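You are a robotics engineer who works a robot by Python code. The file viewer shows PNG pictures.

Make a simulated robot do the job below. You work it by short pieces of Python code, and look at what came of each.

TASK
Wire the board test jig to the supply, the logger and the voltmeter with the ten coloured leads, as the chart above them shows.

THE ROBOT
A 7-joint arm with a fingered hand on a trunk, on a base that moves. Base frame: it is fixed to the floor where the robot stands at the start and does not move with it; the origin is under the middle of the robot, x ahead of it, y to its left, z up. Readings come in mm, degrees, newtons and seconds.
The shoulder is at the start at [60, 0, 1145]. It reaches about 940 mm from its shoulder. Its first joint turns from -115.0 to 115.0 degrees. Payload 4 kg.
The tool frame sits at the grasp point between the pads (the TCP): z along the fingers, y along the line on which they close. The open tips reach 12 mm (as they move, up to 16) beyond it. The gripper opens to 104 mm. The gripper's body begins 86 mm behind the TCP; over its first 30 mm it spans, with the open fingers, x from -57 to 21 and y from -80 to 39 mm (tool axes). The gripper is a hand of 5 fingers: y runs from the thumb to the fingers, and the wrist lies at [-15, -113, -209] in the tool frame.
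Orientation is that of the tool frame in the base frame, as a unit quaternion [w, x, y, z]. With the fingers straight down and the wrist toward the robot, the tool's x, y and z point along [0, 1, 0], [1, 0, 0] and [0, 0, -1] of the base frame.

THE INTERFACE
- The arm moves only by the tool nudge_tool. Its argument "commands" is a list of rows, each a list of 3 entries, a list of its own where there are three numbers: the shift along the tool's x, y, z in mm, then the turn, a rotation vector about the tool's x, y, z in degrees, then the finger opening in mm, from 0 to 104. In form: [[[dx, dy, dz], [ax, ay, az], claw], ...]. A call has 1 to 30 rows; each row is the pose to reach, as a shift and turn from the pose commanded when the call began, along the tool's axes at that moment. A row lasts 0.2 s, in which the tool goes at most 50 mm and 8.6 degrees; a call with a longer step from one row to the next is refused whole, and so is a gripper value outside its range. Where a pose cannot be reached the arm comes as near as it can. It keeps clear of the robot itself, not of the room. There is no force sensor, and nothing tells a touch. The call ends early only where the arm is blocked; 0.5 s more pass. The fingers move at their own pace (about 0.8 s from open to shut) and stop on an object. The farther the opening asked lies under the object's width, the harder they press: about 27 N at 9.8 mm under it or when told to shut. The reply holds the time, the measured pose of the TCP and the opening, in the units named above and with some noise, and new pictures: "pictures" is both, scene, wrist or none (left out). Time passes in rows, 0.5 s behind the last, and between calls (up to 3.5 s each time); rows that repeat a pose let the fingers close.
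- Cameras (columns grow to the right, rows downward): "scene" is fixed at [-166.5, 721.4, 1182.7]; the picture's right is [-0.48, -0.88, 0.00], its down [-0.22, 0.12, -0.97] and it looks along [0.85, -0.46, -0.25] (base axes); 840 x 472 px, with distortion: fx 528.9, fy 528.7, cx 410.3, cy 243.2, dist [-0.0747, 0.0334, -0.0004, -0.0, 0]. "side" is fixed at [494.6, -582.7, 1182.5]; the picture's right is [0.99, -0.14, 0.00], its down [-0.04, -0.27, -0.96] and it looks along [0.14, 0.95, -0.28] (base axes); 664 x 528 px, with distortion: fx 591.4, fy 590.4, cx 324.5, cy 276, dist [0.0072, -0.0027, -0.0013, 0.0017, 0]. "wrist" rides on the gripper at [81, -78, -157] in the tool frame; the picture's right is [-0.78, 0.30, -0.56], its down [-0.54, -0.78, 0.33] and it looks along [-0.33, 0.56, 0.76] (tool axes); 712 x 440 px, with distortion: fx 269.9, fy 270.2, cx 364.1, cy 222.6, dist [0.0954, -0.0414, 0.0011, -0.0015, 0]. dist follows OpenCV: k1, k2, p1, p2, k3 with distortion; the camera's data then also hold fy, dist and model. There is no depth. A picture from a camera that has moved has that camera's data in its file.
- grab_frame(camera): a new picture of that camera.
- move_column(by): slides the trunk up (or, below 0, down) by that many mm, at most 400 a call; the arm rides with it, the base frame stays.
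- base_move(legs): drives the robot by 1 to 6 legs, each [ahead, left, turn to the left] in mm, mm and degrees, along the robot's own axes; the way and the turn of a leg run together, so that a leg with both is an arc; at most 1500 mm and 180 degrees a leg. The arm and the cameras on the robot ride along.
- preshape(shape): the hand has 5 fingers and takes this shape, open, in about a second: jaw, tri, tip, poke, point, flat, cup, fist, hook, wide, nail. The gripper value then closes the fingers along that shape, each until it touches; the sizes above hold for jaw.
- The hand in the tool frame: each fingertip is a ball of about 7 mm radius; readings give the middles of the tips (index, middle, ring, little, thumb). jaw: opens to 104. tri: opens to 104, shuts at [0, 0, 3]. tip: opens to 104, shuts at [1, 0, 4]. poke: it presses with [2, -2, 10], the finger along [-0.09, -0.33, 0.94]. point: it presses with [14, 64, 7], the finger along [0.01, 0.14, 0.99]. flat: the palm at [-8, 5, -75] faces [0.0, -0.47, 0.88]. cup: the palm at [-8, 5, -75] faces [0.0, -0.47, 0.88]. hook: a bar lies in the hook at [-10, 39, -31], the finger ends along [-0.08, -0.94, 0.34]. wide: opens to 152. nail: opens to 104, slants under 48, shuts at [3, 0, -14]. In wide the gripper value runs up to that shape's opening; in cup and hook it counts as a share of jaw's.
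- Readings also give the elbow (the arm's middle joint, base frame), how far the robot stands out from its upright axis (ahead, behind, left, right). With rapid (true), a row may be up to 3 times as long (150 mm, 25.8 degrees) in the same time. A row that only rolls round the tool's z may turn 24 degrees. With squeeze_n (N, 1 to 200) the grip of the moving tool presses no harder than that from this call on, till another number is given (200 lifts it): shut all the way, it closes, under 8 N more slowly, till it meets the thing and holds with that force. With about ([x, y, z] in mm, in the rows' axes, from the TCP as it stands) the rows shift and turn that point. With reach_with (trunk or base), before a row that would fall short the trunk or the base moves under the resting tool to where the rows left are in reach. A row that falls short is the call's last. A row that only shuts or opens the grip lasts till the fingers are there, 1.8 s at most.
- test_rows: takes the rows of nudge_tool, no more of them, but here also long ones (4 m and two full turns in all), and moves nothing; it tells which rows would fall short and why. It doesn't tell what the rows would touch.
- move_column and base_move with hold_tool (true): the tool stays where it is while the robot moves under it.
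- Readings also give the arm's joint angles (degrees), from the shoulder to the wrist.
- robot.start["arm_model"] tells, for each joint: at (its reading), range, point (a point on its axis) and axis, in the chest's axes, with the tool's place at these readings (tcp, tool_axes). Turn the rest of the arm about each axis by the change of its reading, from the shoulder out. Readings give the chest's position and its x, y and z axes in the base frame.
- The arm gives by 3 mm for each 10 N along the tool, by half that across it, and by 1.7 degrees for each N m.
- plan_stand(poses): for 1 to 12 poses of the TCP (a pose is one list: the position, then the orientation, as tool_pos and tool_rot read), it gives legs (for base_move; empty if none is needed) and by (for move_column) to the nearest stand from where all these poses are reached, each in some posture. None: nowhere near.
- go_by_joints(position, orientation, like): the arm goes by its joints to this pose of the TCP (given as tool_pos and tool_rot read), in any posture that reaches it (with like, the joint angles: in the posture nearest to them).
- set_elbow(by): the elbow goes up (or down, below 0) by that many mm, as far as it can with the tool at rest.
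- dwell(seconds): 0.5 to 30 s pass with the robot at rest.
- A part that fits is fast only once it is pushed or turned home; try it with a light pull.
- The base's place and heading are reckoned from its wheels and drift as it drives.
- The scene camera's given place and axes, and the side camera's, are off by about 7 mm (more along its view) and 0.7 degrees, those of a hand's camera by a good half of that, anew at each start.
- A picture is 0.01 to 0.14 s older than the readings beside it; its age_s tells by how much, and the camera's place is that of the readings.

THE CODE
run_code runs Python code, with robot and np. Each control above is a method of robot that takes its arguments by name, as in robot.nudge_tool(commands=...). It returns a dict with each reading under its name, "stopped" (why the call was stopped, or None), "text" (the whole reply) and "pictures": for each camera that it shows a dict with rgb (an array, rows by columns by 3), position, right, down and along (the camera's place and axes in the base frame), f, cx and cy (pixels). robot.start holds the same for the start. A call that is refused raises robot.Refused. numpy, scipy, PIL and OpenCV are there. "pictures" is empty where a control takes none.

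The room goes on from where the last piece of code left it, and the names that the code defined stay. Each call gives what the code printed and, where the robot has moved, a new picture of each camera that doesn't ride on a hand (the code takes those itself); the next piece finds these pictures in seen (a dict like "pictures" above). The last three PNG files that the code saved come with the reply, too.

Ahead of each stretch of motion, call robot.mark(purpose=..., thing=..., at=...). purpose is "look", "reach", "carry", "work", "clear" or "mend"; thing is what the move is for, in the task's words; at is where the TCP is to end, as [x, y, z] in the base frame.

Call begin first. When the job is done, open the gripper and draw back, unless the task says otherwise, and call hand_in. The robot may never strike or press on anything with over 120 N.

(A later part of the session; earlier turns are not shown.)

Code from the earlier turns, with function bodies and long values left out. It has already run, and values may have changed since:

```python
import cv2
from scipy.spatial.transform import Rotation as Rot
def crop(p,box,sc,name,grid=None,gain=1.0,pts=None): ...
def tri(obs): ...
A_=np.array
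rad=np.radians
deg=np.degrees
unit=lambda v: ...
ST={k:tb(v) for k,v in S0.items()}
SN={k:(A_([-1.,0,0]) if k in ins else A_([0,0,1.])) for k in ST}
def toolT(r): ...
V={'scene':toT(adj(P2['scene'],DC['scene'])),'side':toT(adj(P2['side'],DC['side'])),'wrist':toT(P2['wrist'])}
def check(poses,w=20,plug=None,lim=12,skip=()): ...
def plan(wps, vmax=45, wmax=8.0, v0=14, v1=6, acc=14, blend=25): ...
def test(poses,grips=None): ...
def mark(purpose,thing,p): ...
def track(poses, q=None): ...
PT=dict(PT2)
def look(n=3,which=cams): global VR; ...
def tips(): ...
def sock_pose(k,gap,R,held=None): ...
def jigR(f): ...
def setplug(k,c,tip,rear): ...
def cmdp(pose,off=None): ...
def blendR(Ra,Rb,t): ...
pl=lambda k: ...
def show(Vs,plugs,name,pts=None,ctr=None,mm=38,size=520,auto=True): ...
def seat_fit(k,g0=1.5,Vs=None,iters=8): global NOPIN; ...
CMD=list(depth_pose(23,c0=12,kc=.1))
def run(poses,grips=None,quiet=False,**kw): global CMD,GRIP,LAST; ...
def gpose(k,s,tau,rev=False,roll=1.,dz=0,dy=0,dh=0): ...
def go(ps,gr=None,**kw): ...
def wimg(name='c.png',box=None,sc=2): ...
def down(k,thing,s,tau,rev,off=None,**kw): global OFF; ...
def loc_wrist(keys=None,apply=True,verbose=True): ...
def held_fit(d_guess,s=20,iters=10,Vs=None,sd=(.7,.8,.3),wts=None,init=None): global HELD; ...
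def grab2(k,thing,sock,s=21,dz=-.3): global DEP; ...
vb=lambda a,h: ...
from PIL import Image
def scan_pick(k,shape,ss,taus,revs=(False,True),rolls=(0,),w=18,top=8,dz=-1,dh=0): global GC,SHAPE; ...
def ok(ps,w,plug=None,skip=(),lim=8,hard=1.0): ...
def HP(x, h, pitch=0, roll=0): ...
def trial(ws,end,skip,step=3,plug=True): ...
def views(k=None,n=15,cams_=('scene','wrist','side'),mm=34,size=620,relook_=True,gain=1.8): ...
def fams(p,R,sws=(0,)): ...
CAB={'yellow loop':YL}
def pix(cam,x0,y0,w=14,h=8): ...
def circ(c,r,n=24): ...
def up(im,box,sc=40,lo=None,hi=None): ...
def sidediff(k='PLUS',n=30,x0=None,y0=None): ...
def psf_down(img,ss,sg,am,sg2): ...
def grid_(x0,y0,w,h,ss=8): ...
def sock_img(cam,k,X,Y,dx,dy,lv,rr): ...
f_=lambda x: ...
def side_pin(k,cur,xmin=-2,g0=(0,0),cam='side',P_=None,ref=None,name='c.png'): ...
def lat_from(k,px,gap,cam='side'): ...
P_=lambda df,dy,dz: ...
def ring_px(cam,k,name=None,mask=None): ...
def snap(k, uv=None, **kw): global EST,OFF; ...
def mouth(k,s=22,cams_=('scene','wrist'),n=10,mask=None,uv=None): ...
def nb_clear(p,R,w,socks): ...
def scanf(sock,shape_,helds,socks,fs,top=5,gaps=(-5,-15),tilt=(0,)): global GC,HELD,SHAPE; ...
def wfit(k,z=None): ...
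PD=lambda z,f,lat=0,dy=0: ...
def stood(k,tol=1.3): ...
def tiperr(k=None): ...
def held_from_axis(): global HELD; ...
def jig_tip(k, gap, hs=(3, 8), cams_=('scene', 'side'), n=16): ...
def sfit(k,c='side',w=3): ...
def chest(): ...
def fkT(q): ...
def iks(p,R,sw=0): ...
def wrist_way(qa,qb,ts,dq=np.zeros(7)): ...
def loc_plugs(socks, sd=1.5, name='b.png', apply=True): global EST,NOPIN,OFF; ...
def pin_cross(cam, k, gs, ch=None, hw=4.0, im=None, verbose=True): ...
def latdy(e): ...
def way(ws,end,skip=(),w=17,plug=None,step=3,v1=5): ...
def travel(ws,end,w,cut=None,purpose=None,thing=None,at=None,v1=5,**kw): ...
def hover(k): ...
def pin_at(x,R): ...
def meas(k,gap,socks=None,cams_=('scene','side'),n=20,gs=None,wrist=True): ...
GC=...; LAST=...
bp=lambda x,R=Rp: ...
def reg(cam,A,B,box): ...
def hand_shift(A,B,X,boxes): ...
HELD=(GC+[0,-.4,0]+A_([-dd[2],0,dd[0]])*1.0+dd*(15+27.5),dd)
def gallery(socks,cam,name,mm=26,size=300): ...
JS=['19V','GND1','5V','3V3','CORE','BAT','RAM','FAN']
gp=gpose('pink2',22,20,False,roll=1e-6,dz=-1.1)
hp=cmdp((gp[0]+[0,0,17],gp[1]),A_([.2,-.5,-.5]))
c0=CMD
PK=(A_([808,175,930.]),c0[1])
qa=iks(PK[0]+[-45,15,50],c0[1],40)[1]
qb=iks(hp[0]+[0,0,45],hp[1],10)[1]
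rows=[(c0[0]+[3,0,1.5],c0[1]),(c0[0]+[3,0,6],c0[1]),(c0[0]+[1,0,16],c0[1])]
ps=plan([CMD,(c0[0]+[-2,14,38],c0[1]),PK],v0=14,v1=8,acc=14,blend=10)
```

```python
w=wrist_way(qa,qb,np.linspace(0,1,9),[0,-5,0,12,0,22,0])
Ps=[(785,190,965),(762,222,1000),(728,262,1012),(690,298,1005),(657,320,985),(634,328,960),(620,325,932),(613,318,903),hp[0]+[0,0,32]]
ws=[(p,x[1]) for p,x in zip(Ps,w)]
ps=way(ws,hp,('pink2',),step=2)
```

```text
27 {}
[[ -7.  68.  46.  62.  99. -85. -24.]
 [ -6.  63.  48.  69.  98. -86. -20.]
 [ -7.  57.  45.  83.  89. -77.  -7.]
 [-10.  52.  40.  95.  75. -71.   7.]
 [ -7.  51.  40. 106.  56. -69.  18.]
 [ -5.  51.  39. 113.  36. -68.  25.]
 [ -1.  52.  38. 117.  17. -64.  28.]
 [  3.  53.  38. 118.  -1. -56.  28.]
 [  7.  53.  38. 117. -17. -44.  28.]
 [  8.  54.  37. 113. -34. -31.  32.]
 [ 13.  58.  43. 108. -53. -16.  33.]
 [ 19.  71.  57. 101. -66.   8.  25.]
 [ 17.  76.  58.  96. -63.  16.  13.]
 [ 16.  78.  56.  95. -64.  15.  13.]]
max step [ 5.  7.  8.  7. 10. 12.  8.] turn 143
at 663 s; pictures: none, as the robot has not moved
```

```python
e0=LAST['elbow']; LAST=robot.set_elbow(by=45); print(e0,LAST['elbow'],A_(LAST['joint angles']).round(),LAST['stopped'],toolT(LAST)[0]-CMD[0])
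qa=iks(CMD[0]+[-23,15,35],CMD[1],10)[1]; qb=iks(hp[0]+[0,0,45],hp[1],0)[1]
w=wrist_way(qa,qb,np.linspace(0,1,9),[0,-5,0,12,0,22,0]); ws=[(p,x[1]) for p,x in zip(Ps,w)]
ps=way(ws,hp,('pink2',),step=2); Q=track(ps)
if Q[:,5].max()<-15 and not check(ps,17,None,8,('pink2',)):
    if travel(ws,hp,17,None,'reach','pink lead',gp[0]): hover('pink2')
```

```text
[448.5, 252.6, 1270.7] [395.6, 291.3, 1307.8] [-18.  62.  20.  61. 121. -73. -28.] None [0.77 0.92 2.2 ]
26 {}
[[-18.  61.  21.  62. 120. -73. -28.]
 [-19.  56.  22.  68. 119. -74. -25.]
 [-26.  50.  16.  81. 109. -66. -13.]
 [-31.  46.  13.  92.  93. -61.  -0.]
 [-32.  43.  13. 102.  74. -60.  11.]
 [-31.  42.  14. 111.  55. -57.  18.]
 [-29.  41.  14. 116.  37. -53.  22.]
 [-25.  41.  14. 118.  19. -47.  24.]
 [-21.  41.  13. 118.  -1. -40.  26.]
 [-13.  44.  17. 115. -24. -31.  29.]
 [ -2.  50.  27. 108. -53. -19.  37.]
 [ 18.  74.  59.  99. -70.  15.  23.]
 [ 17.  79.  59.  96. -69.  17.  16.]
 [ 17.  79.  58.  95. -69.  17.  16.]]
max step [13. 12. 18.  6. 22. 17. 19.] turn 143
at 665 s; pictures: scene, side
```

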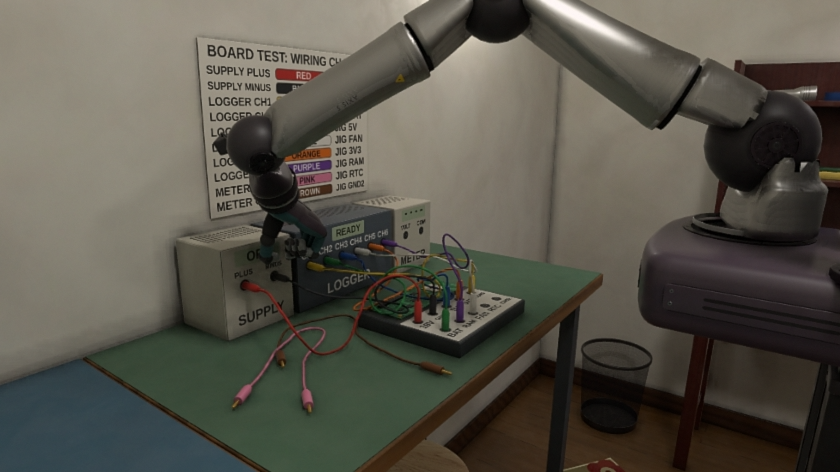

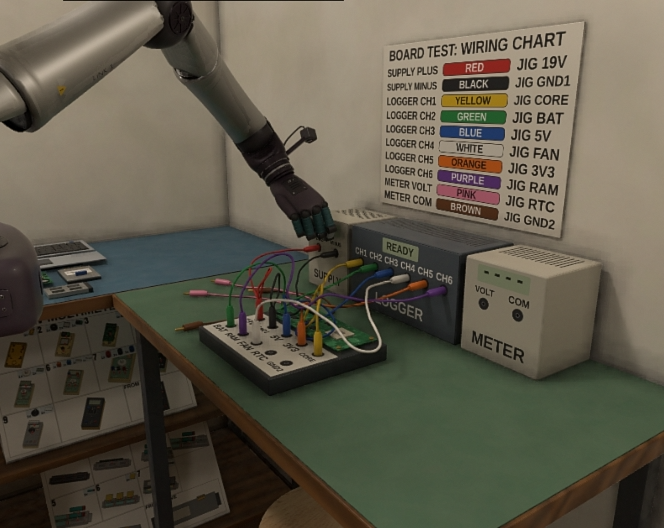

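```python
qm=A_([-27,48,0,105,-80,-52,66.]); w=wrist_way(qa,qm,np.linspace(0,1,7),[0,-5,0,8,0,12,0])+wrist_way(qm,qb,[.6,1])
Ps=[(785,190,965),(762,222,1000),(732,260,1012),(700,295,1008),(668,320,990),(642,332,965),(624,332,935),(614,320,900),hp[0]+[0,0,26]]
ws=[(p,x[1]) for p,x in zip(Ps,w)]
ps=way(ws,hp,('pink2',),step=2); Q=track(ps)
if Q[:,5].max()<-15 and not check(ps,17,None,8,('pink2',)):
    if travel(ws,hp,17,15 if len(ps)>30 else None,'reach','pink lead',gp[0]): hover('pink2')
```

```text
30 {}
[[-18.  61.  21.  62. 120. -73. -28.]
 [-20.  56.  22.  68. 118. -74. -25.]
 [-27.  52.  15.  78. 108. -69. -14.]
 [-35.  49.   8.  88.  95. -67.  -1.]
 [-37.  48.   8.  98.  76. -67.  10.]
 [-37.  48.   8. 106.  57. -71.  19.]
 [-34.  48.   8. 112.  38. -72.  24.]
 [-29.  48.   8. 116.  17. -72.  26.]
 [-23.  48.   8. 117.  -5. -69.  27.]
 [-17.  48.   8. 115. -28. -61.  33.]
 [-13.  49.   8. 109. -52. -54.  43.]
 [-14.  50.   4. 100. -77. -53.  62.]
 [-21.  53.  -4.  92. -93. -54.  78.]
 [-28.  53.  -7.  96. -91. -41.  80.]
 [-29.  57.  -7.  96. -87. -37.  76.]
 [-29.  58.  -7.  95. -86. -37.  75.]]
max step [ 5.  3.  4.  5. 13.  7. 10.] turn 150
at [612.6  312.33 830.8 ] err [ 1.97 -0.91  0.5 ] grip 17.3 q [-38.  60. -20.  95. -79. -46.  76.]
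loc: none
est-cmd [ 1.3   0.04 -0.27]
pink2 [585.75 333.48 826.61] head 142.6
at 671 s; pictures: scene, side, a.png
```

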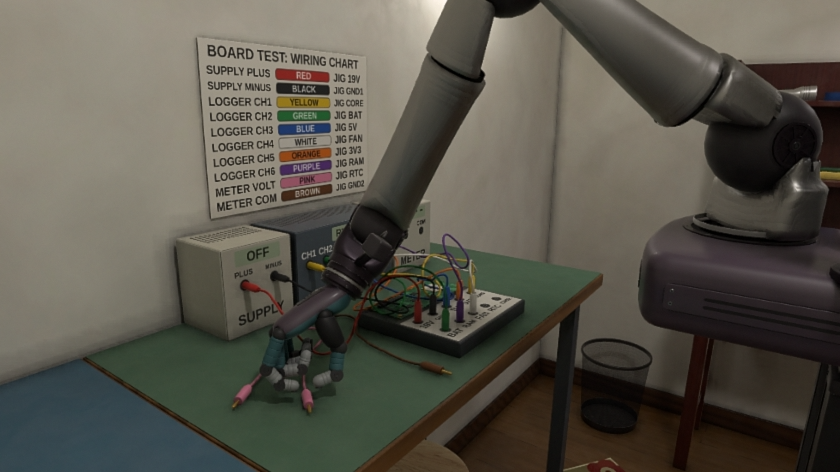

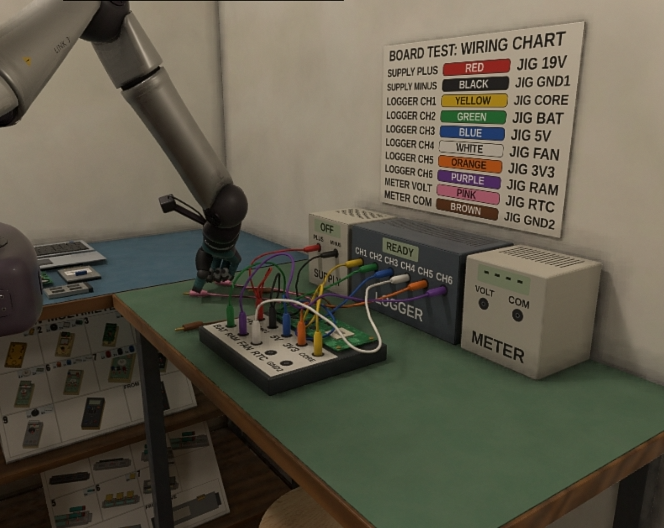

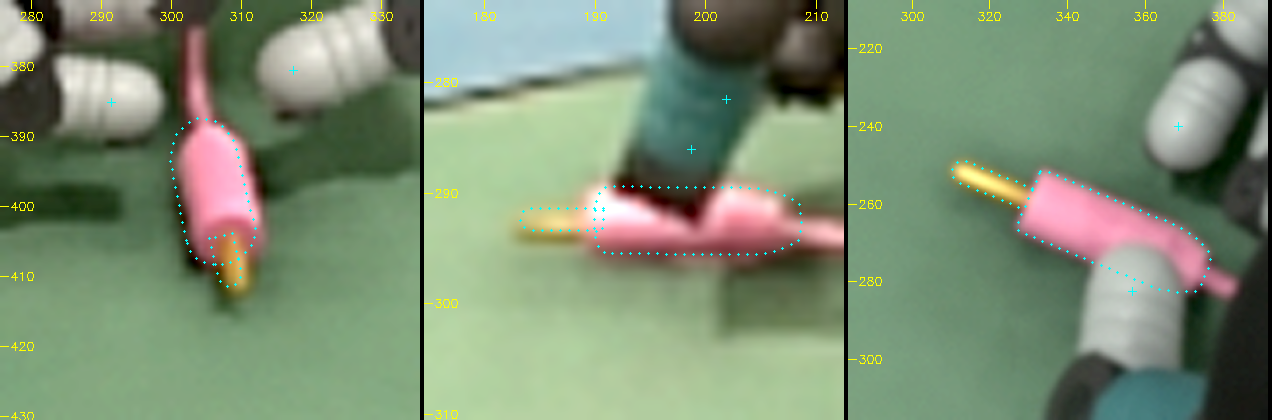

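```python
down('pink2','pink lead',22,20,False,roll=1e-6,dz=-1.2)
if stood('pink2'): print(grab2('pink2','pink lead','RTC',s=22))
else: show(V,[pl('pink2')],'a.png',tips(),mm=40,size=420)
```

```text
loc: none
  give [-0.82 -0.21  0.52] tips z [827.57 828.34] lateral [ 15.68 -16.73] s [20.64 22.49] span 32.5 [  3.6  16.4 -13.9   2.1 -16.  -15.4]
pink2 [584.75 333.84 826.61] head 142.4
s [21.61 23.56] lateral [ 16.12 -16.28] z [827.57 828.34]
loc: none
lifted: span 25.0 grip 9.0
dir [-0.8   0.6  -0.03] pitch 21.7 yaw -0.4 step 0.00 [0.05 0.06 0.13 0.12 0.12] s [22.41 23.61] past axis [-0.25 -0.85] y [ 13.05 -11.95]
depth 0.9
True
at 675 s; pictures: scene, side, a.png
```

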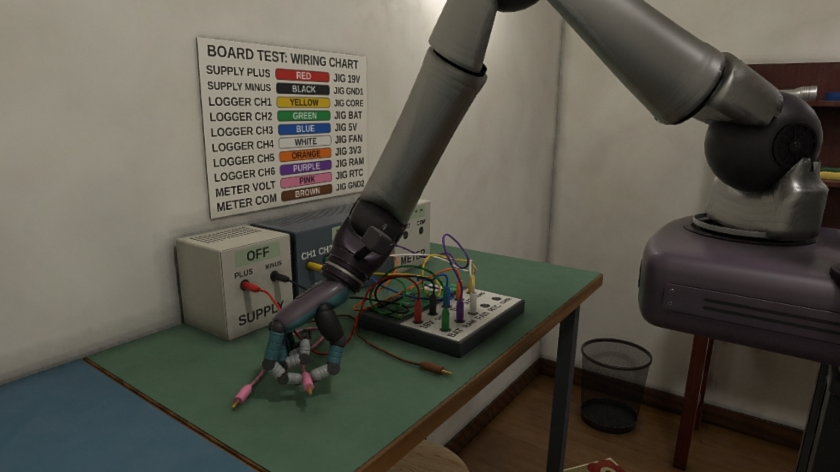

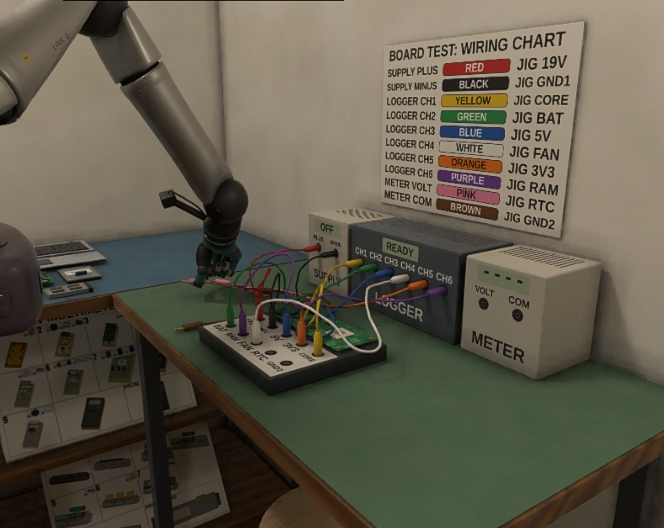

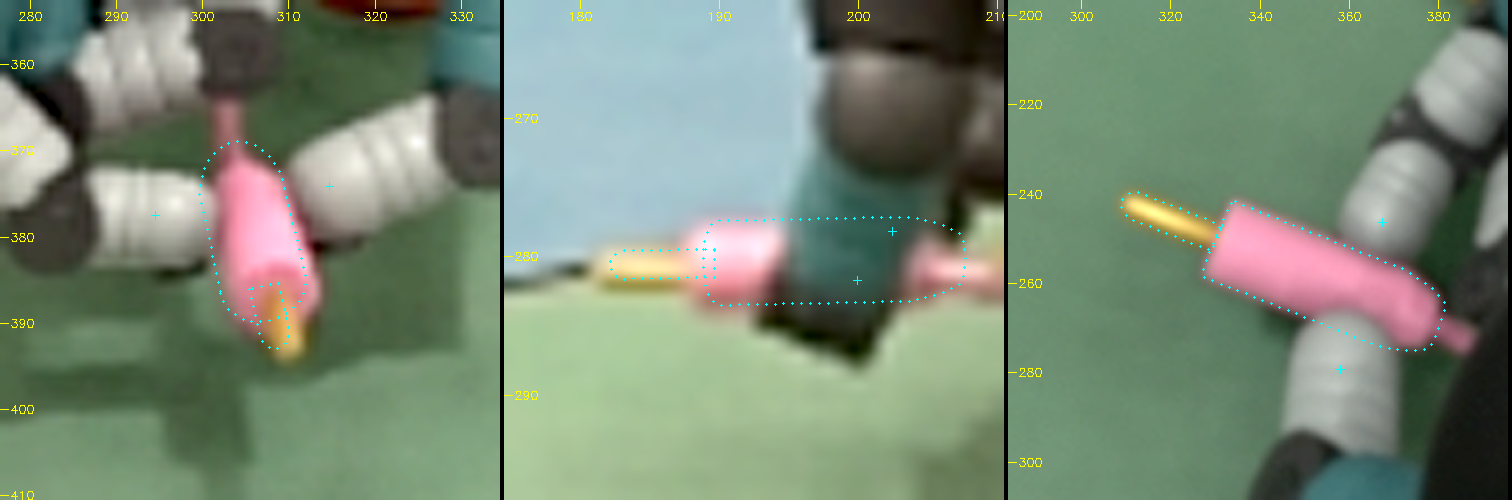

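```python
PT.pop('pink2',None)
for ro in (-50,50): print(ro,HP((600,300,1200),120,10,ro)[1][:,2])
W1=[HP((592,328,880),142,5,0),HP((556,358,965),138,12,-12),HP((565,368,1090),128,12,-30),HP((615,362,1215),115,10,-45)]
W2=[HP((655,365,1315),105,8,-55),HP((600,340,1365),100,5,-58),HP((505,240,1372),98,5,-60),HP((490,0,1372),92,5,-62),HP((505,-170,1372),90,5,-62),HP((660,-255,1365),95,5,-60),HP((735,-265,1340),100,5,-58)]
ps=plan([CMD]+W1+W2,v0=12,v1=4,acc=10); Q=track(ps); print(len(ps)); print(np.c_[A_([p for p,R in ps]),Q][::3].round())
```

```text
-50 [-0.85  0.05 -0.53]
50 [ 0.38  0.76 -0.53]
35
[[ 605.  318.  846.  -39.   58.  -21.   96.  -81.  -47.   80.]
 [ 563.  350.  923.  -45.   49.  -24.   97.  -95.  -52.  107.]
 [ 555.  366. 1053.  -55.   41.  -37.   85. -119.  -69.  151.]
 [ 594.  363. 1179.  -53.   47.  -52.   57. -118.  -99.  179.]
 [ 636.  364. 1305.   nan   nan   nan   nan   nan   nan   nan]
 [ 547.  299. 1361.   -4.   39.   57.   40.   -3.  115.   58.]
 [ 489.  186. 1365.   27.   22.   62.   65.   11.  113.   46.]
 [ 480.   53. 1365.   52.   19.   65.   70.   10.  120.   30.]
 [ 484.  -80. 1365.   61.   27.   64.   62.   -1.  128.   19.]
 [ 536. -191. 1363.   46.   43.   48.   30.  -15.  142.    5.]
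 [ 652. -252. 1355.   nan   nan   nan   nan   nan   nan   nan]
 [ 719. -263. 1334.   nan   nan   nan   nan   nan   nan   nan]]
at 675 s; pictures: none, as the robot has not moved
```

```python
W1=[HP((592,328,880),142,5,0),HP((556,358,965),138,10,10),HP((565,368,1090),128,10,25),HP((615,362,1215),118,8,38)]
W2=[HP((655,365,1315),110,5,48),HP((600,340,1365),105,3,50),HP((505,240,1372),100,0,48),HP((490,0,1372),92,0,45),HP((505,-170,1372),88,0,45),HP((660,-255,1365),90,0,52),HP((735,-265,1340),95,0,55)]
ps=plan([CMD]+W1+W2,v0=12,v1=4,acc=10); Q=track(ps); print(len(ps)); print(np.c_[A_([p for p,R in ps]),Q][::2].round())
```

```text
35
[[ 605.  318.  846.  -39.   58.  -21.   96.  -81.  -47.   80.]
 [ 580.  339.  888.  -39.   52.  -19.  101.  -79.  -49.   82.]
 [ 556.  364.  965.  -39.   40.  -14.  111.  -68.  -48.   75.]
 [ 564.  373. 1054.  -47.   28.  -19.  118.  -53.  -46.   70.]
 [ 593.  373. 1138.  -56.   20.  -27.  118.  -42.  -40.   66.]
 [ 628.  370. 1220.  -66.   14.  -37.  114.  -32.  -33.   58.]
 [ 657.  370. 1303.  -77.   11.  -46.  108.  -15.  -25.   41.]
 [ 600.  335. 1356.  -94.  -10.  -47.  114.   40.  -24.  -28.]
 [ 539.  270. 1361.  -76.  -25.  -23.  124.   65.  -29.  -57.]
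 [ 512.  188. 1362.  -58.  -39.  -14.  130.   85.  -22.  -78.]
 [ 506.   99. 1362.  -53.  -51.  -21.  131.  112.  -19. -113.]
 [ 501.   10. 1362.    2.  -42.  -17.  129.   67.   36.  -64.]
 [ 507.  -79. 1362.   23.  -29.  -22.  123.   77.   59.  -78.]
 [ 521. -166. 1361.   30.  -14.  -28.  114.   82.   72.  -85.]
 [ 597. -212. 1359.   12.    3.  -47.  104.   95.   76.  -92.]
 [ 675. -251. 1354.   19.   20.  -41.   91.  108.   81.  -93.]
 [ 730. -259. 1337.   20.   31.  -40.   82.  115.   84.  -93.]
 [ 747. -261. 1332.   22.   33.  -37.   78.  116.   84.  -93.]]
at 675 s; pictures: none, as the robot has not moved
```

```python
W1=[HP((592,328,880),142,5,0),HP((556,358,965),138,10,10),HP((565,368,1090),128,8,28),HP((625,365,1215),116,5,48)]
W2=[HP((680,368,1330),105,0,68),HP((705,345,1450),98,0,84),HP((720,200,1472),92,0,88),HP((725,0,1472),90,0,88),HP((730,-180,1465),88,0,88),HP((735,-265,1420),88,0,85),HP((735,-268,1345),88,0,80)]
ps=plan([CMD]+W1+W2,v0=12,v1=4,acc=10); Q=track(ps); print(len(ps)); print(np.c_[A_([p for p,R in ps]),Q][::2].round())
ps=plan([CMD]+W1,v0=12,v1=8,acc=10,vmax=36); print(ok(ps,10,HELD,(),lim=14))
```

```text
35
[[ 605.  318.  846.  -39.   58.  -21.   96.  -81.  -47.   80.]
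 [ 580.  338.  887.  -39.   52.  -19.  101.  -79.  -49.   82.]
 [ 556.  364.  963.  -39.   41.  -14.  111.  -67.  -48.   75.]
 [ 565.  373. 1050.  -47.   29.  -19.  119.  -49.  -47.   65.]
 [ 595.  375. 1131.  -55.   21.  -25.  120.  -32.  -45.   53.]
 [ 635.  373. 1209.  -60.   18.  -29.  117.  -16.  -45.   39.]
 [ 674.  374. 1287.  -62.   18.  -29.  111.   -1.  -47.   21.]
 [ 702.  365. 1369.  -61.   17.  -29.  103.    6.  -50.   10.]
 [ 720.  338. 1448.  -59.   16.  -30.   97.    7.  -53.    5.]
 [ 729.  253. 1464.  -60.   12.  -41.  102.   -0.  -56.   12.]
 [ 735.  166. 1472.  -60.   10.  -53.  105.   -9.  -59.   22.]
 [ 738.   78. 1472.  -51.    9.  -58.  106.  -20.  -64.   34.]
 [ 740.  -10. 1471.  -41.   14.  -64.  104.  -26.  -72.   49.]
 [ 742.  -97. 1468.  -23.   21.  -61.   99.  -28.  -80.   61.]
 [ 745. -184. 1460.   -5.   29.  -57.   91.  -27.  -87.   70.]
 [ 749. -258. 1415.    8.   39.  -54.   84.  -25.  -93.   76.]
 [ 749. -265. 1360.   10.   42.  -52.   86.  -27.  -96.   73.]
 [ 749. -266. 1342.   10.   43.  -51.   87.  -28.  -97.   72.]]
15 {} reach ok
True
at 675 s; pictures: scene, side
```

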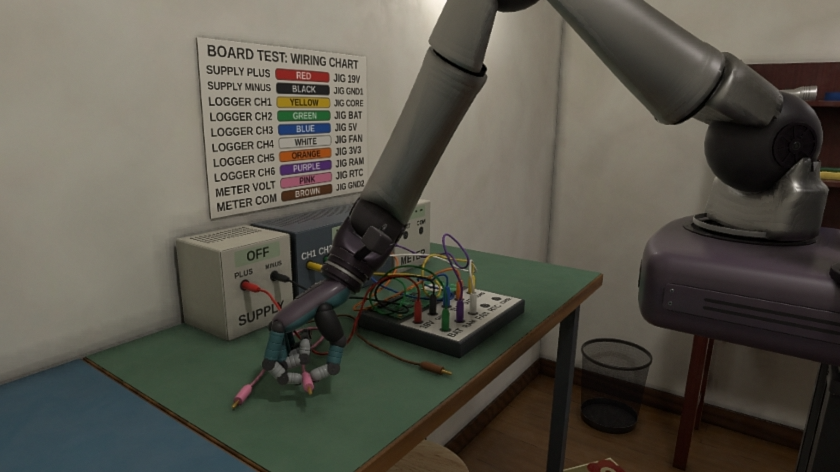

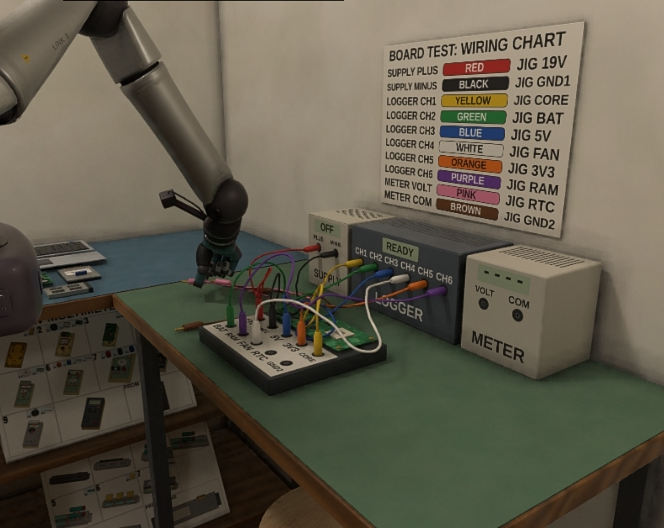

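```python
mark('carry','pink lead to RTC',sock_pose('RTC',-15,jigR(25))[0]); run(ps,0,squeeze_n=11)
look(6); crop(np.clip(V['scene']['rgb'],0,255).astype('uint8'),(195,150,465,425),4,'a.png',grid=10,gain=1.5); wimg()
```

```text
at [ 633.63  372.16 1205.5 ] err [ 0.46 -0.73 -0.03] grip 8.0 q [-56.  18. -25. 118. -16. -45.  38.]
at 679 s; pictures: scene, side, a.png, c.png
```

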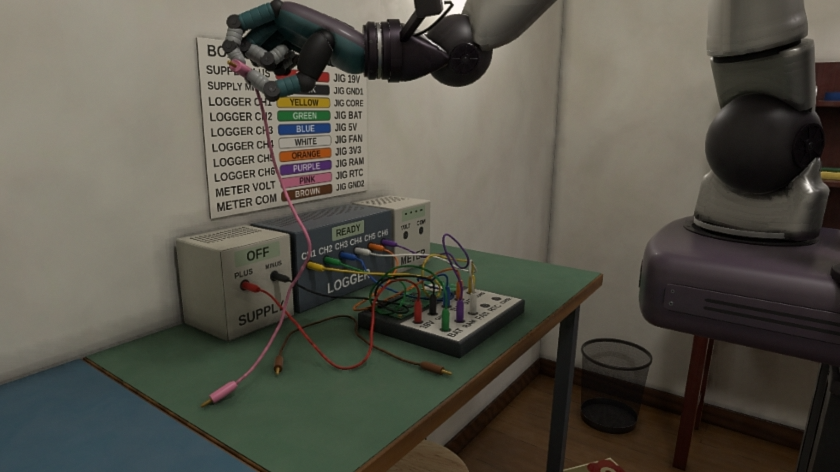

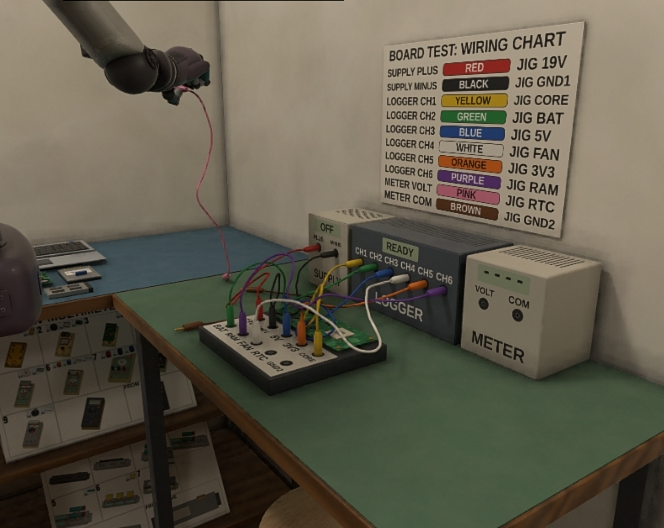

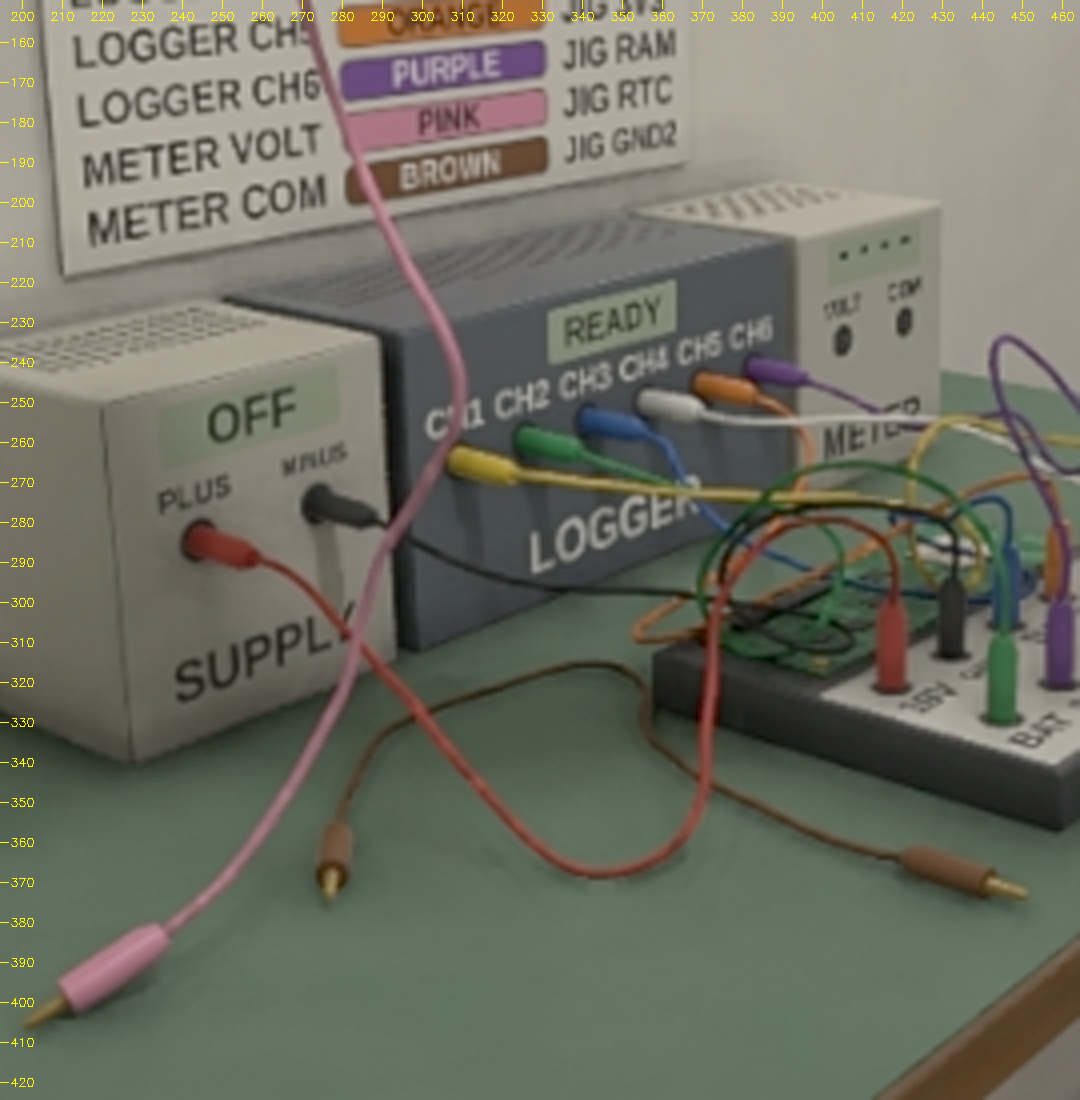

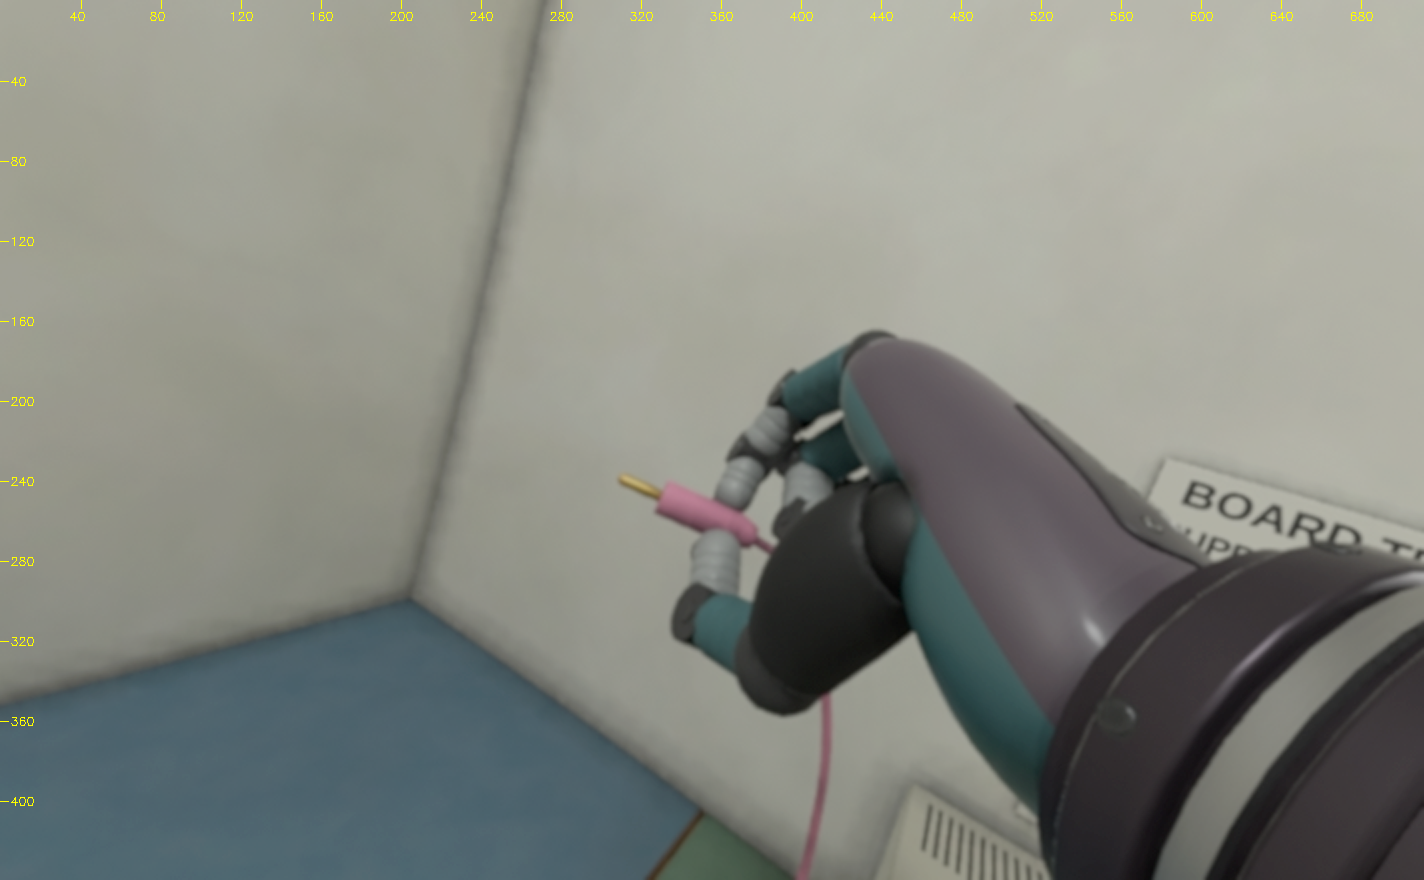

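```python
W2=[HP((682,400,1300),106,0,66),HP((700,385,1400),100,0,80),HP((712,300,1468),95,0,86),HP((720,150,1475),92,0,88),HP((725,0,1475),90,0,88),HP((730,-170,1468),88,0,88),HP((732,-255,1425),88,0,85),HP((732,-262,1360),88,0,80)]
ps=plan([CMD]+W2,v0=10,v1=4,acc=6,vmax=38,blend=40); print(len(ps),test(ps[:30])[:60]); print(track(ps)[::4].round())
if test(ps[:30]).startswith('every'):
    go(ps,0)
    for i in range(2):
        look(1,('side','scene','wrist'))
    crop(np.clip(V['side']['rgb'],0,255).astype('uint8'),(300,0,640,440),3,'a.png',grid=20,gain=1.4)
```

```text
31 every row is in reach
fingertips at the last pose, as now be
[[-60.  19. -28. 116. -14. -45.  37.]
 [-59.  22. -23. 105.   5. -49.  14.]
 [-58.  19. -27.  97.   9. -54.   3.]
 [-61.  11. -45. 103.  -3. -56.  15.]
 [-52.   9. -58. 106. -20. -63.  34.]
 [-31.  20. -65. 101. -27. -78.  58.]
 [ -3.  35. -61.  88. -24. -91.  75.]
 [  6.  42. -57.  87. -25. -96.  76.]]
at [ 743.82 -259.19 1361.5 ] err [-2.6   0.23  0.16] grip 7.4 q [  8.  41. -53.  88. -28. -96.  74.]
at [ 744.23 -260.17 1356.6 ] err [-2.18 -0.34 -0.89] grip 7.4 q [  8.  41. -53.  88. -28. -97.  73.]
at 690 s; pictures: scene, side, a.png
```

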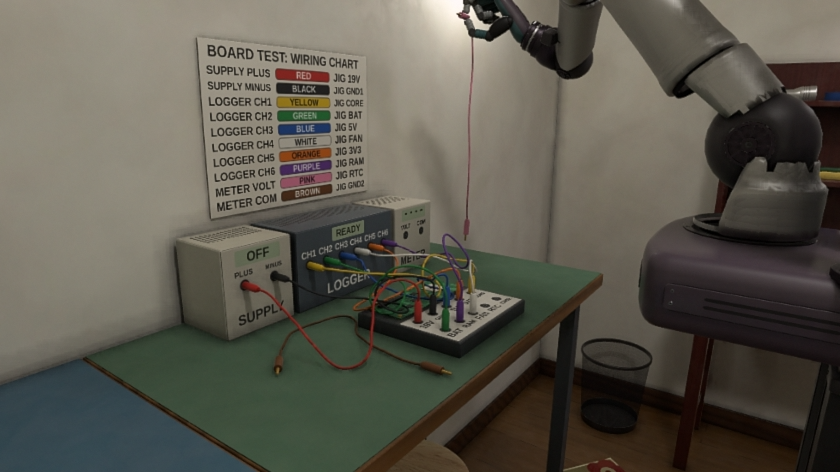

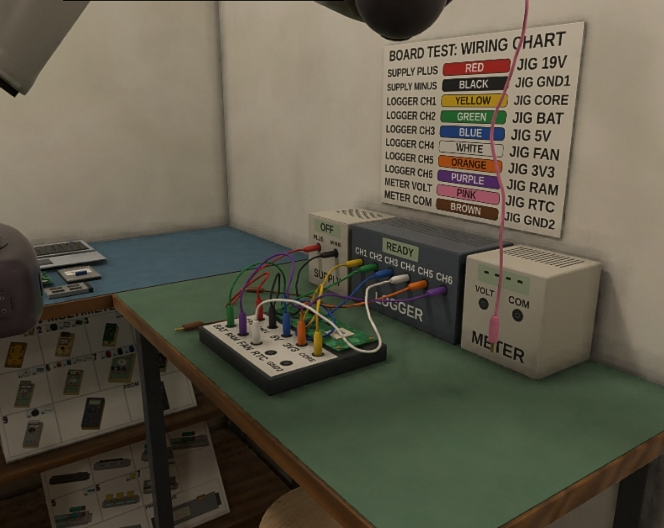

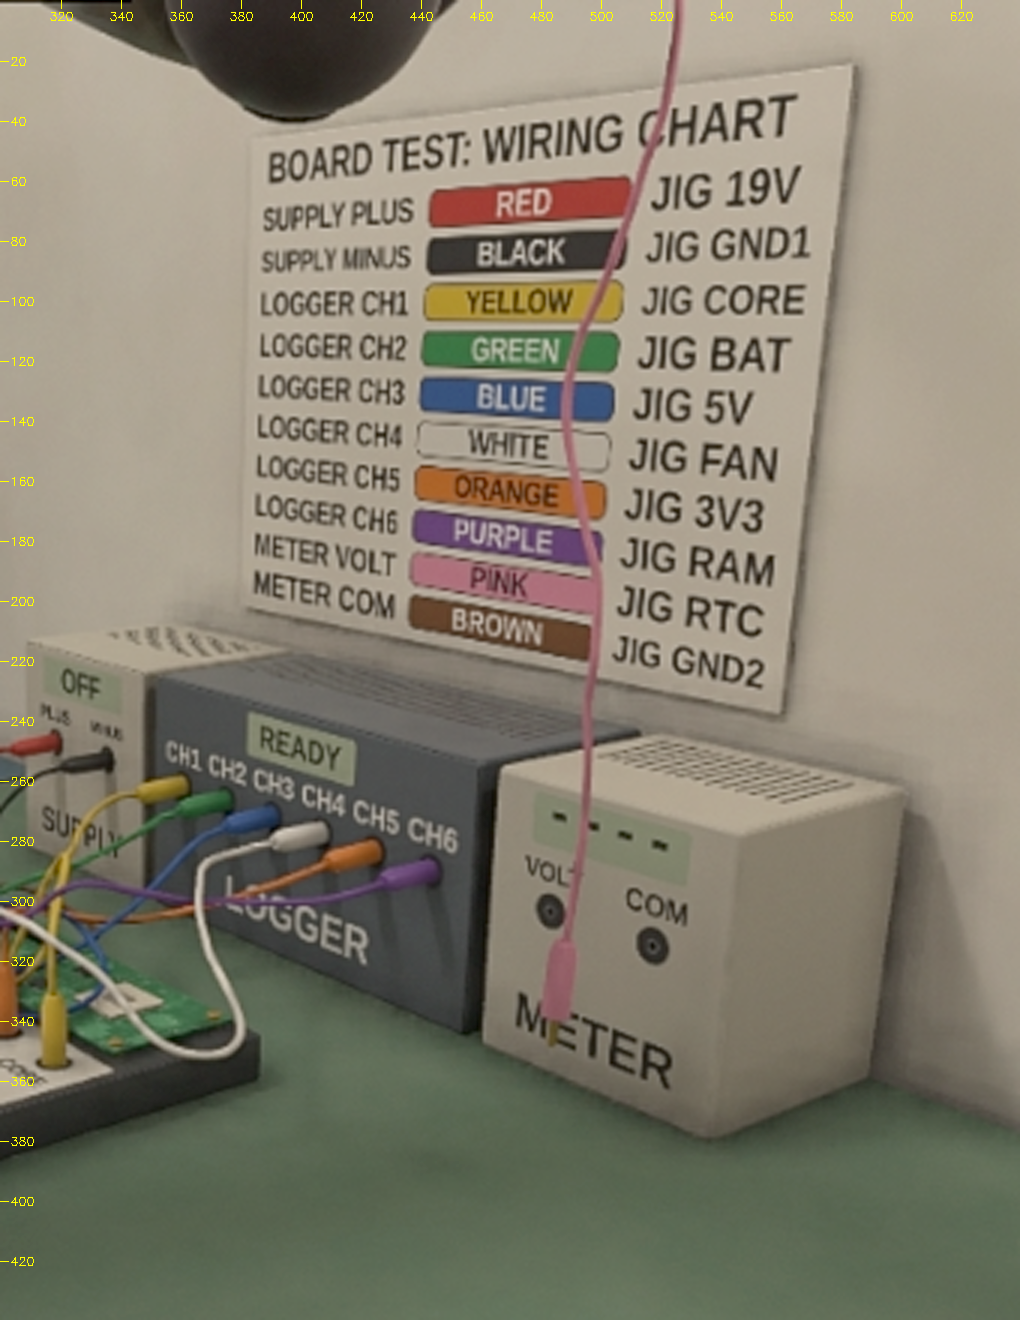

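```python
look(3); print(tri([(V['side'],(490,352)),(V['scene'],(466.5,241))]))
loc_wrist(verbose=False); T,d=held_fit(EST[1]@HELD[1],s=23,Vs={'wrist':V['wrist']},sd=(.7,.6,.05)); 
dd=unit([np.cos(rad(20)),HELD[1][1],np.sin(rad(20))]); HELD=(GC+[0,-.4,0]+A_([-dd[2],0,dd[0]])*1.5+dd*(15+22.7),dd)
Rs=jigR(25); end=cmdp(sock_pose('RTC',13,Rs),A_([-.8,0,-.2])); R0_=CMD[1]
ws=[pin_at((728,-261,1300),R0_),pin_at((655,-243,1284),blendR(R0_,Rs,.08)),pin_at((590,-222,1245),blendR(R0_,Rs,.2)),pin_at((562,-150,1130),blendR(R0_,Rs,.55)),pin_at((556,-75,1005),blendR(R0_,Rs,.93)),(end[0]+[-2,0,45],Rs)]
CAB['white']=A_([(560,-17,885),(565,-25,905),(590,-60,912),(620,-100,885),(660,-150,850),(700,-150,850),(740,-80,890),(800,-39,904)],float)
ps=trial(ws,end,(),step=2)
```

```text
(array([ 736.54, -300.88,  886.95]), [array([-0.4,  0.9]), array([-0.2, -0.5])])
loc: none
dir [-0.01  1.    0.03] pitch 18.7 yaw 0.6 step 0.18 [0.35 0.06 0.1  0.31 0.21] s [22.53 21.94] past axis [-4.48 -5.42] y [  7.96 -13.54]
20 {('jig', 'pin'): (13.2, 19)} reach ok
[[   8.   42.  -52.   89.  -28.  -97.   72.]
 [  10.   45.  -50.   94.  -27. -104.   67.]
 [  17.   39.  -45.  104.  -41. -117.   52.]
 [  34.   35.  -27.  109.  -66. -121.   24.]
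 [  46.   36.  -10.  111.  -86. -116.   -1.]
 [  53.   38.    0.  112. -100. -107.  -20.]
 [  49.   40.   -0.  114. -107.  -98.  -37.]
 [  45.   42.    0.  117. -110.  -87.  -53.]
 [  41.   51.    0.  117. -108.  -78.  -66.]
 [  41.   57.    0.  114. -107.  -76.  -70.]
 [  41.   58.    0.  114. -107.  -76.  -70.]]
max step [ 9.  5. 11.  6. 13.  7. 15.]
at 692 s; pictures: scene, side
```

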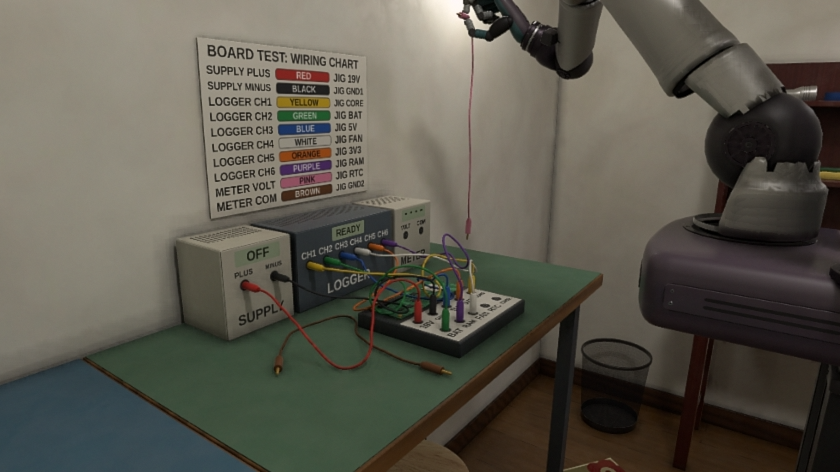

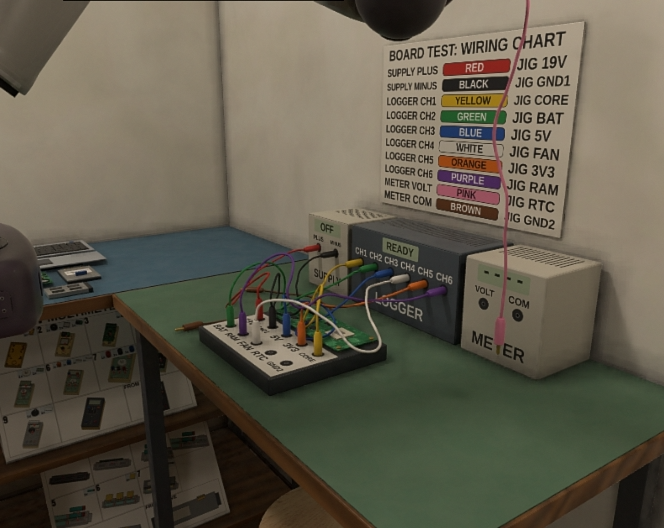

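```python
Rm=HP((0,0,0),84,-12,52)[1]
ws=[pin_at((728,-261,1298),blendR(R0_,Rm,.25)),pin_at((655,-243,1282),blendR(R0_,Rm,.7)),pin_at((590,-222,1243),Rm),pin_at((562,-150,1130),blendR(Rm,Rs,.45)),pin_at((556,-75,1005),blendR(Rm,Rs,.93)),(end[0]+[-2,0,45],Rs)]
ps=plan([CMD]+ws+[end],v0=10,v1=4,acc=8,vmax=38); print(ok(ps,10,HELD,(),lim=14)); print(track(ps)[::2].round())
wimg('c.png',(290,200,410,310),7)
```

```text
24 {('jig', 'pin'): (13.2, 23)} reach ok
True
[[   8.   41.  -53.   89.  -29.  -96.   72.]
 [   8.   42.  -53.   93.  -34.  -96.   69.]
 [  -1.   34.  -66.  105.  -48.  -95.   67.]
 [  -9.   26.  -75.  117.  -63.  -91.   60.]
 [  -4.   31.  -71.  122.  -64. -103.   41.]
 [   7.   32.  -57.  123.  -70. -110.   18.]
 [  19.   33.  -41.  123.  -81. -109.   -5.]
 [  24.   36.  -31.  122.  -89. -107.  -25.]
 [  24.   41.  -28.  120.  -96. -104.  -43.]
 [  22.   45.  -25.  119. -100.  -97.  -60.]
 [  22.   54.  -21.  117.  -98.  -92.  -70.]
 [  24.   60.  -19.  114.  -97.  -91.  -73.]]
at 692 s; pictures: scene, side, c.png
```

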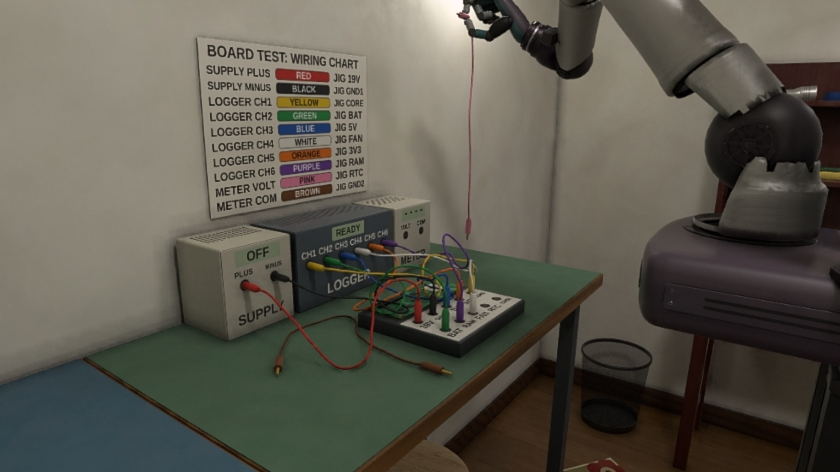

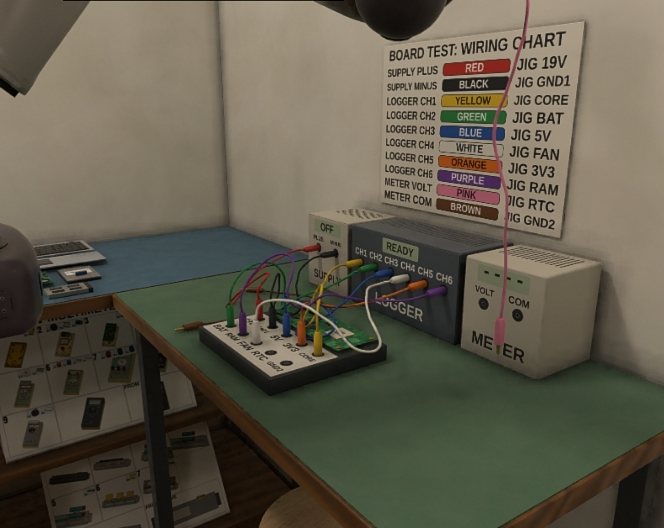

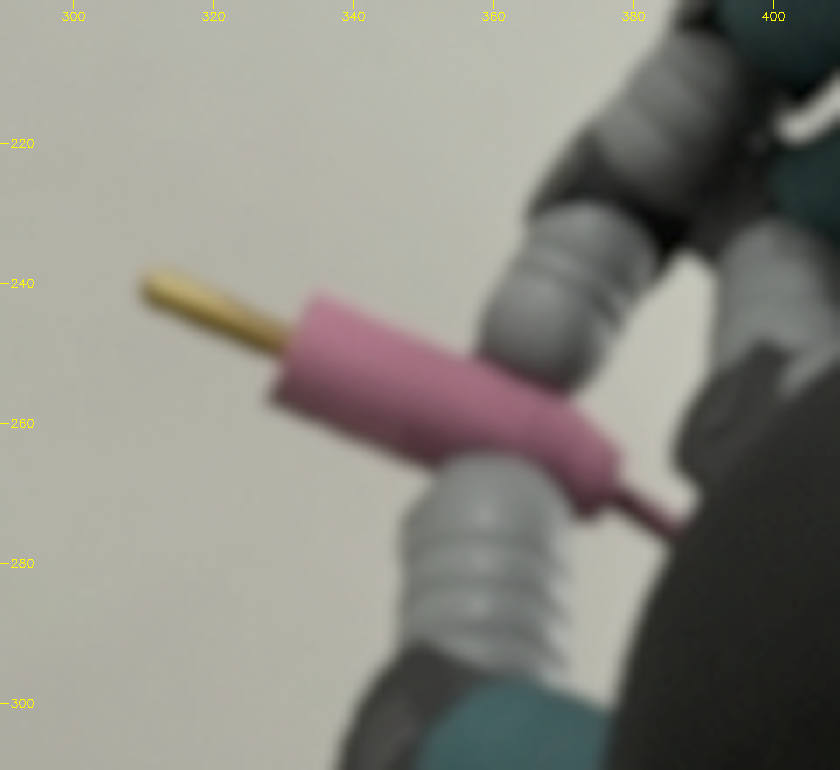

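```python
run(ps,0)
look(40); loc_wrist(); loc_plugs(['FAN','RAM','BAT','5V','3V3']); wimg('c.png',(240,160,400,360),6)
views('RTC',relook_=False,mm=30,cams_=('scene',))
```

```text
at [573.28 -53.07 895.6 ] err [0.52 0.94 0.95] grip 5.9 q [ 21.  62. -22. 114. -95. -94. -74.]
loc: none
FAN seen off by [-0.56  0.36 -0.17]
RAM seen off by [-0.42  0.63  0.49]
BAT seen off by [-0.1   0.38  0.58]
5V seen off by [-0.26  0.91  0.05]
3V3 seen off by [0.07 1.02 2.22]
hand shift [ 0.1  -0.94 -0.61] res [array([-0.1 , -0.01, -0.83]), array([-0.13,  0.06, -0.15]), array([ 0.21, -0.09, -0.05]), array([-0.1 ,  0.04, -0.56]), array([0.12, 0.04, 1.61])]
scene [[484.5, 298.1], [485.0, 289.9], [485.9, 270.5], [484.6, 305.1]]
at 697 s; pictures: scene, side, b.png, c.png, a.png
```

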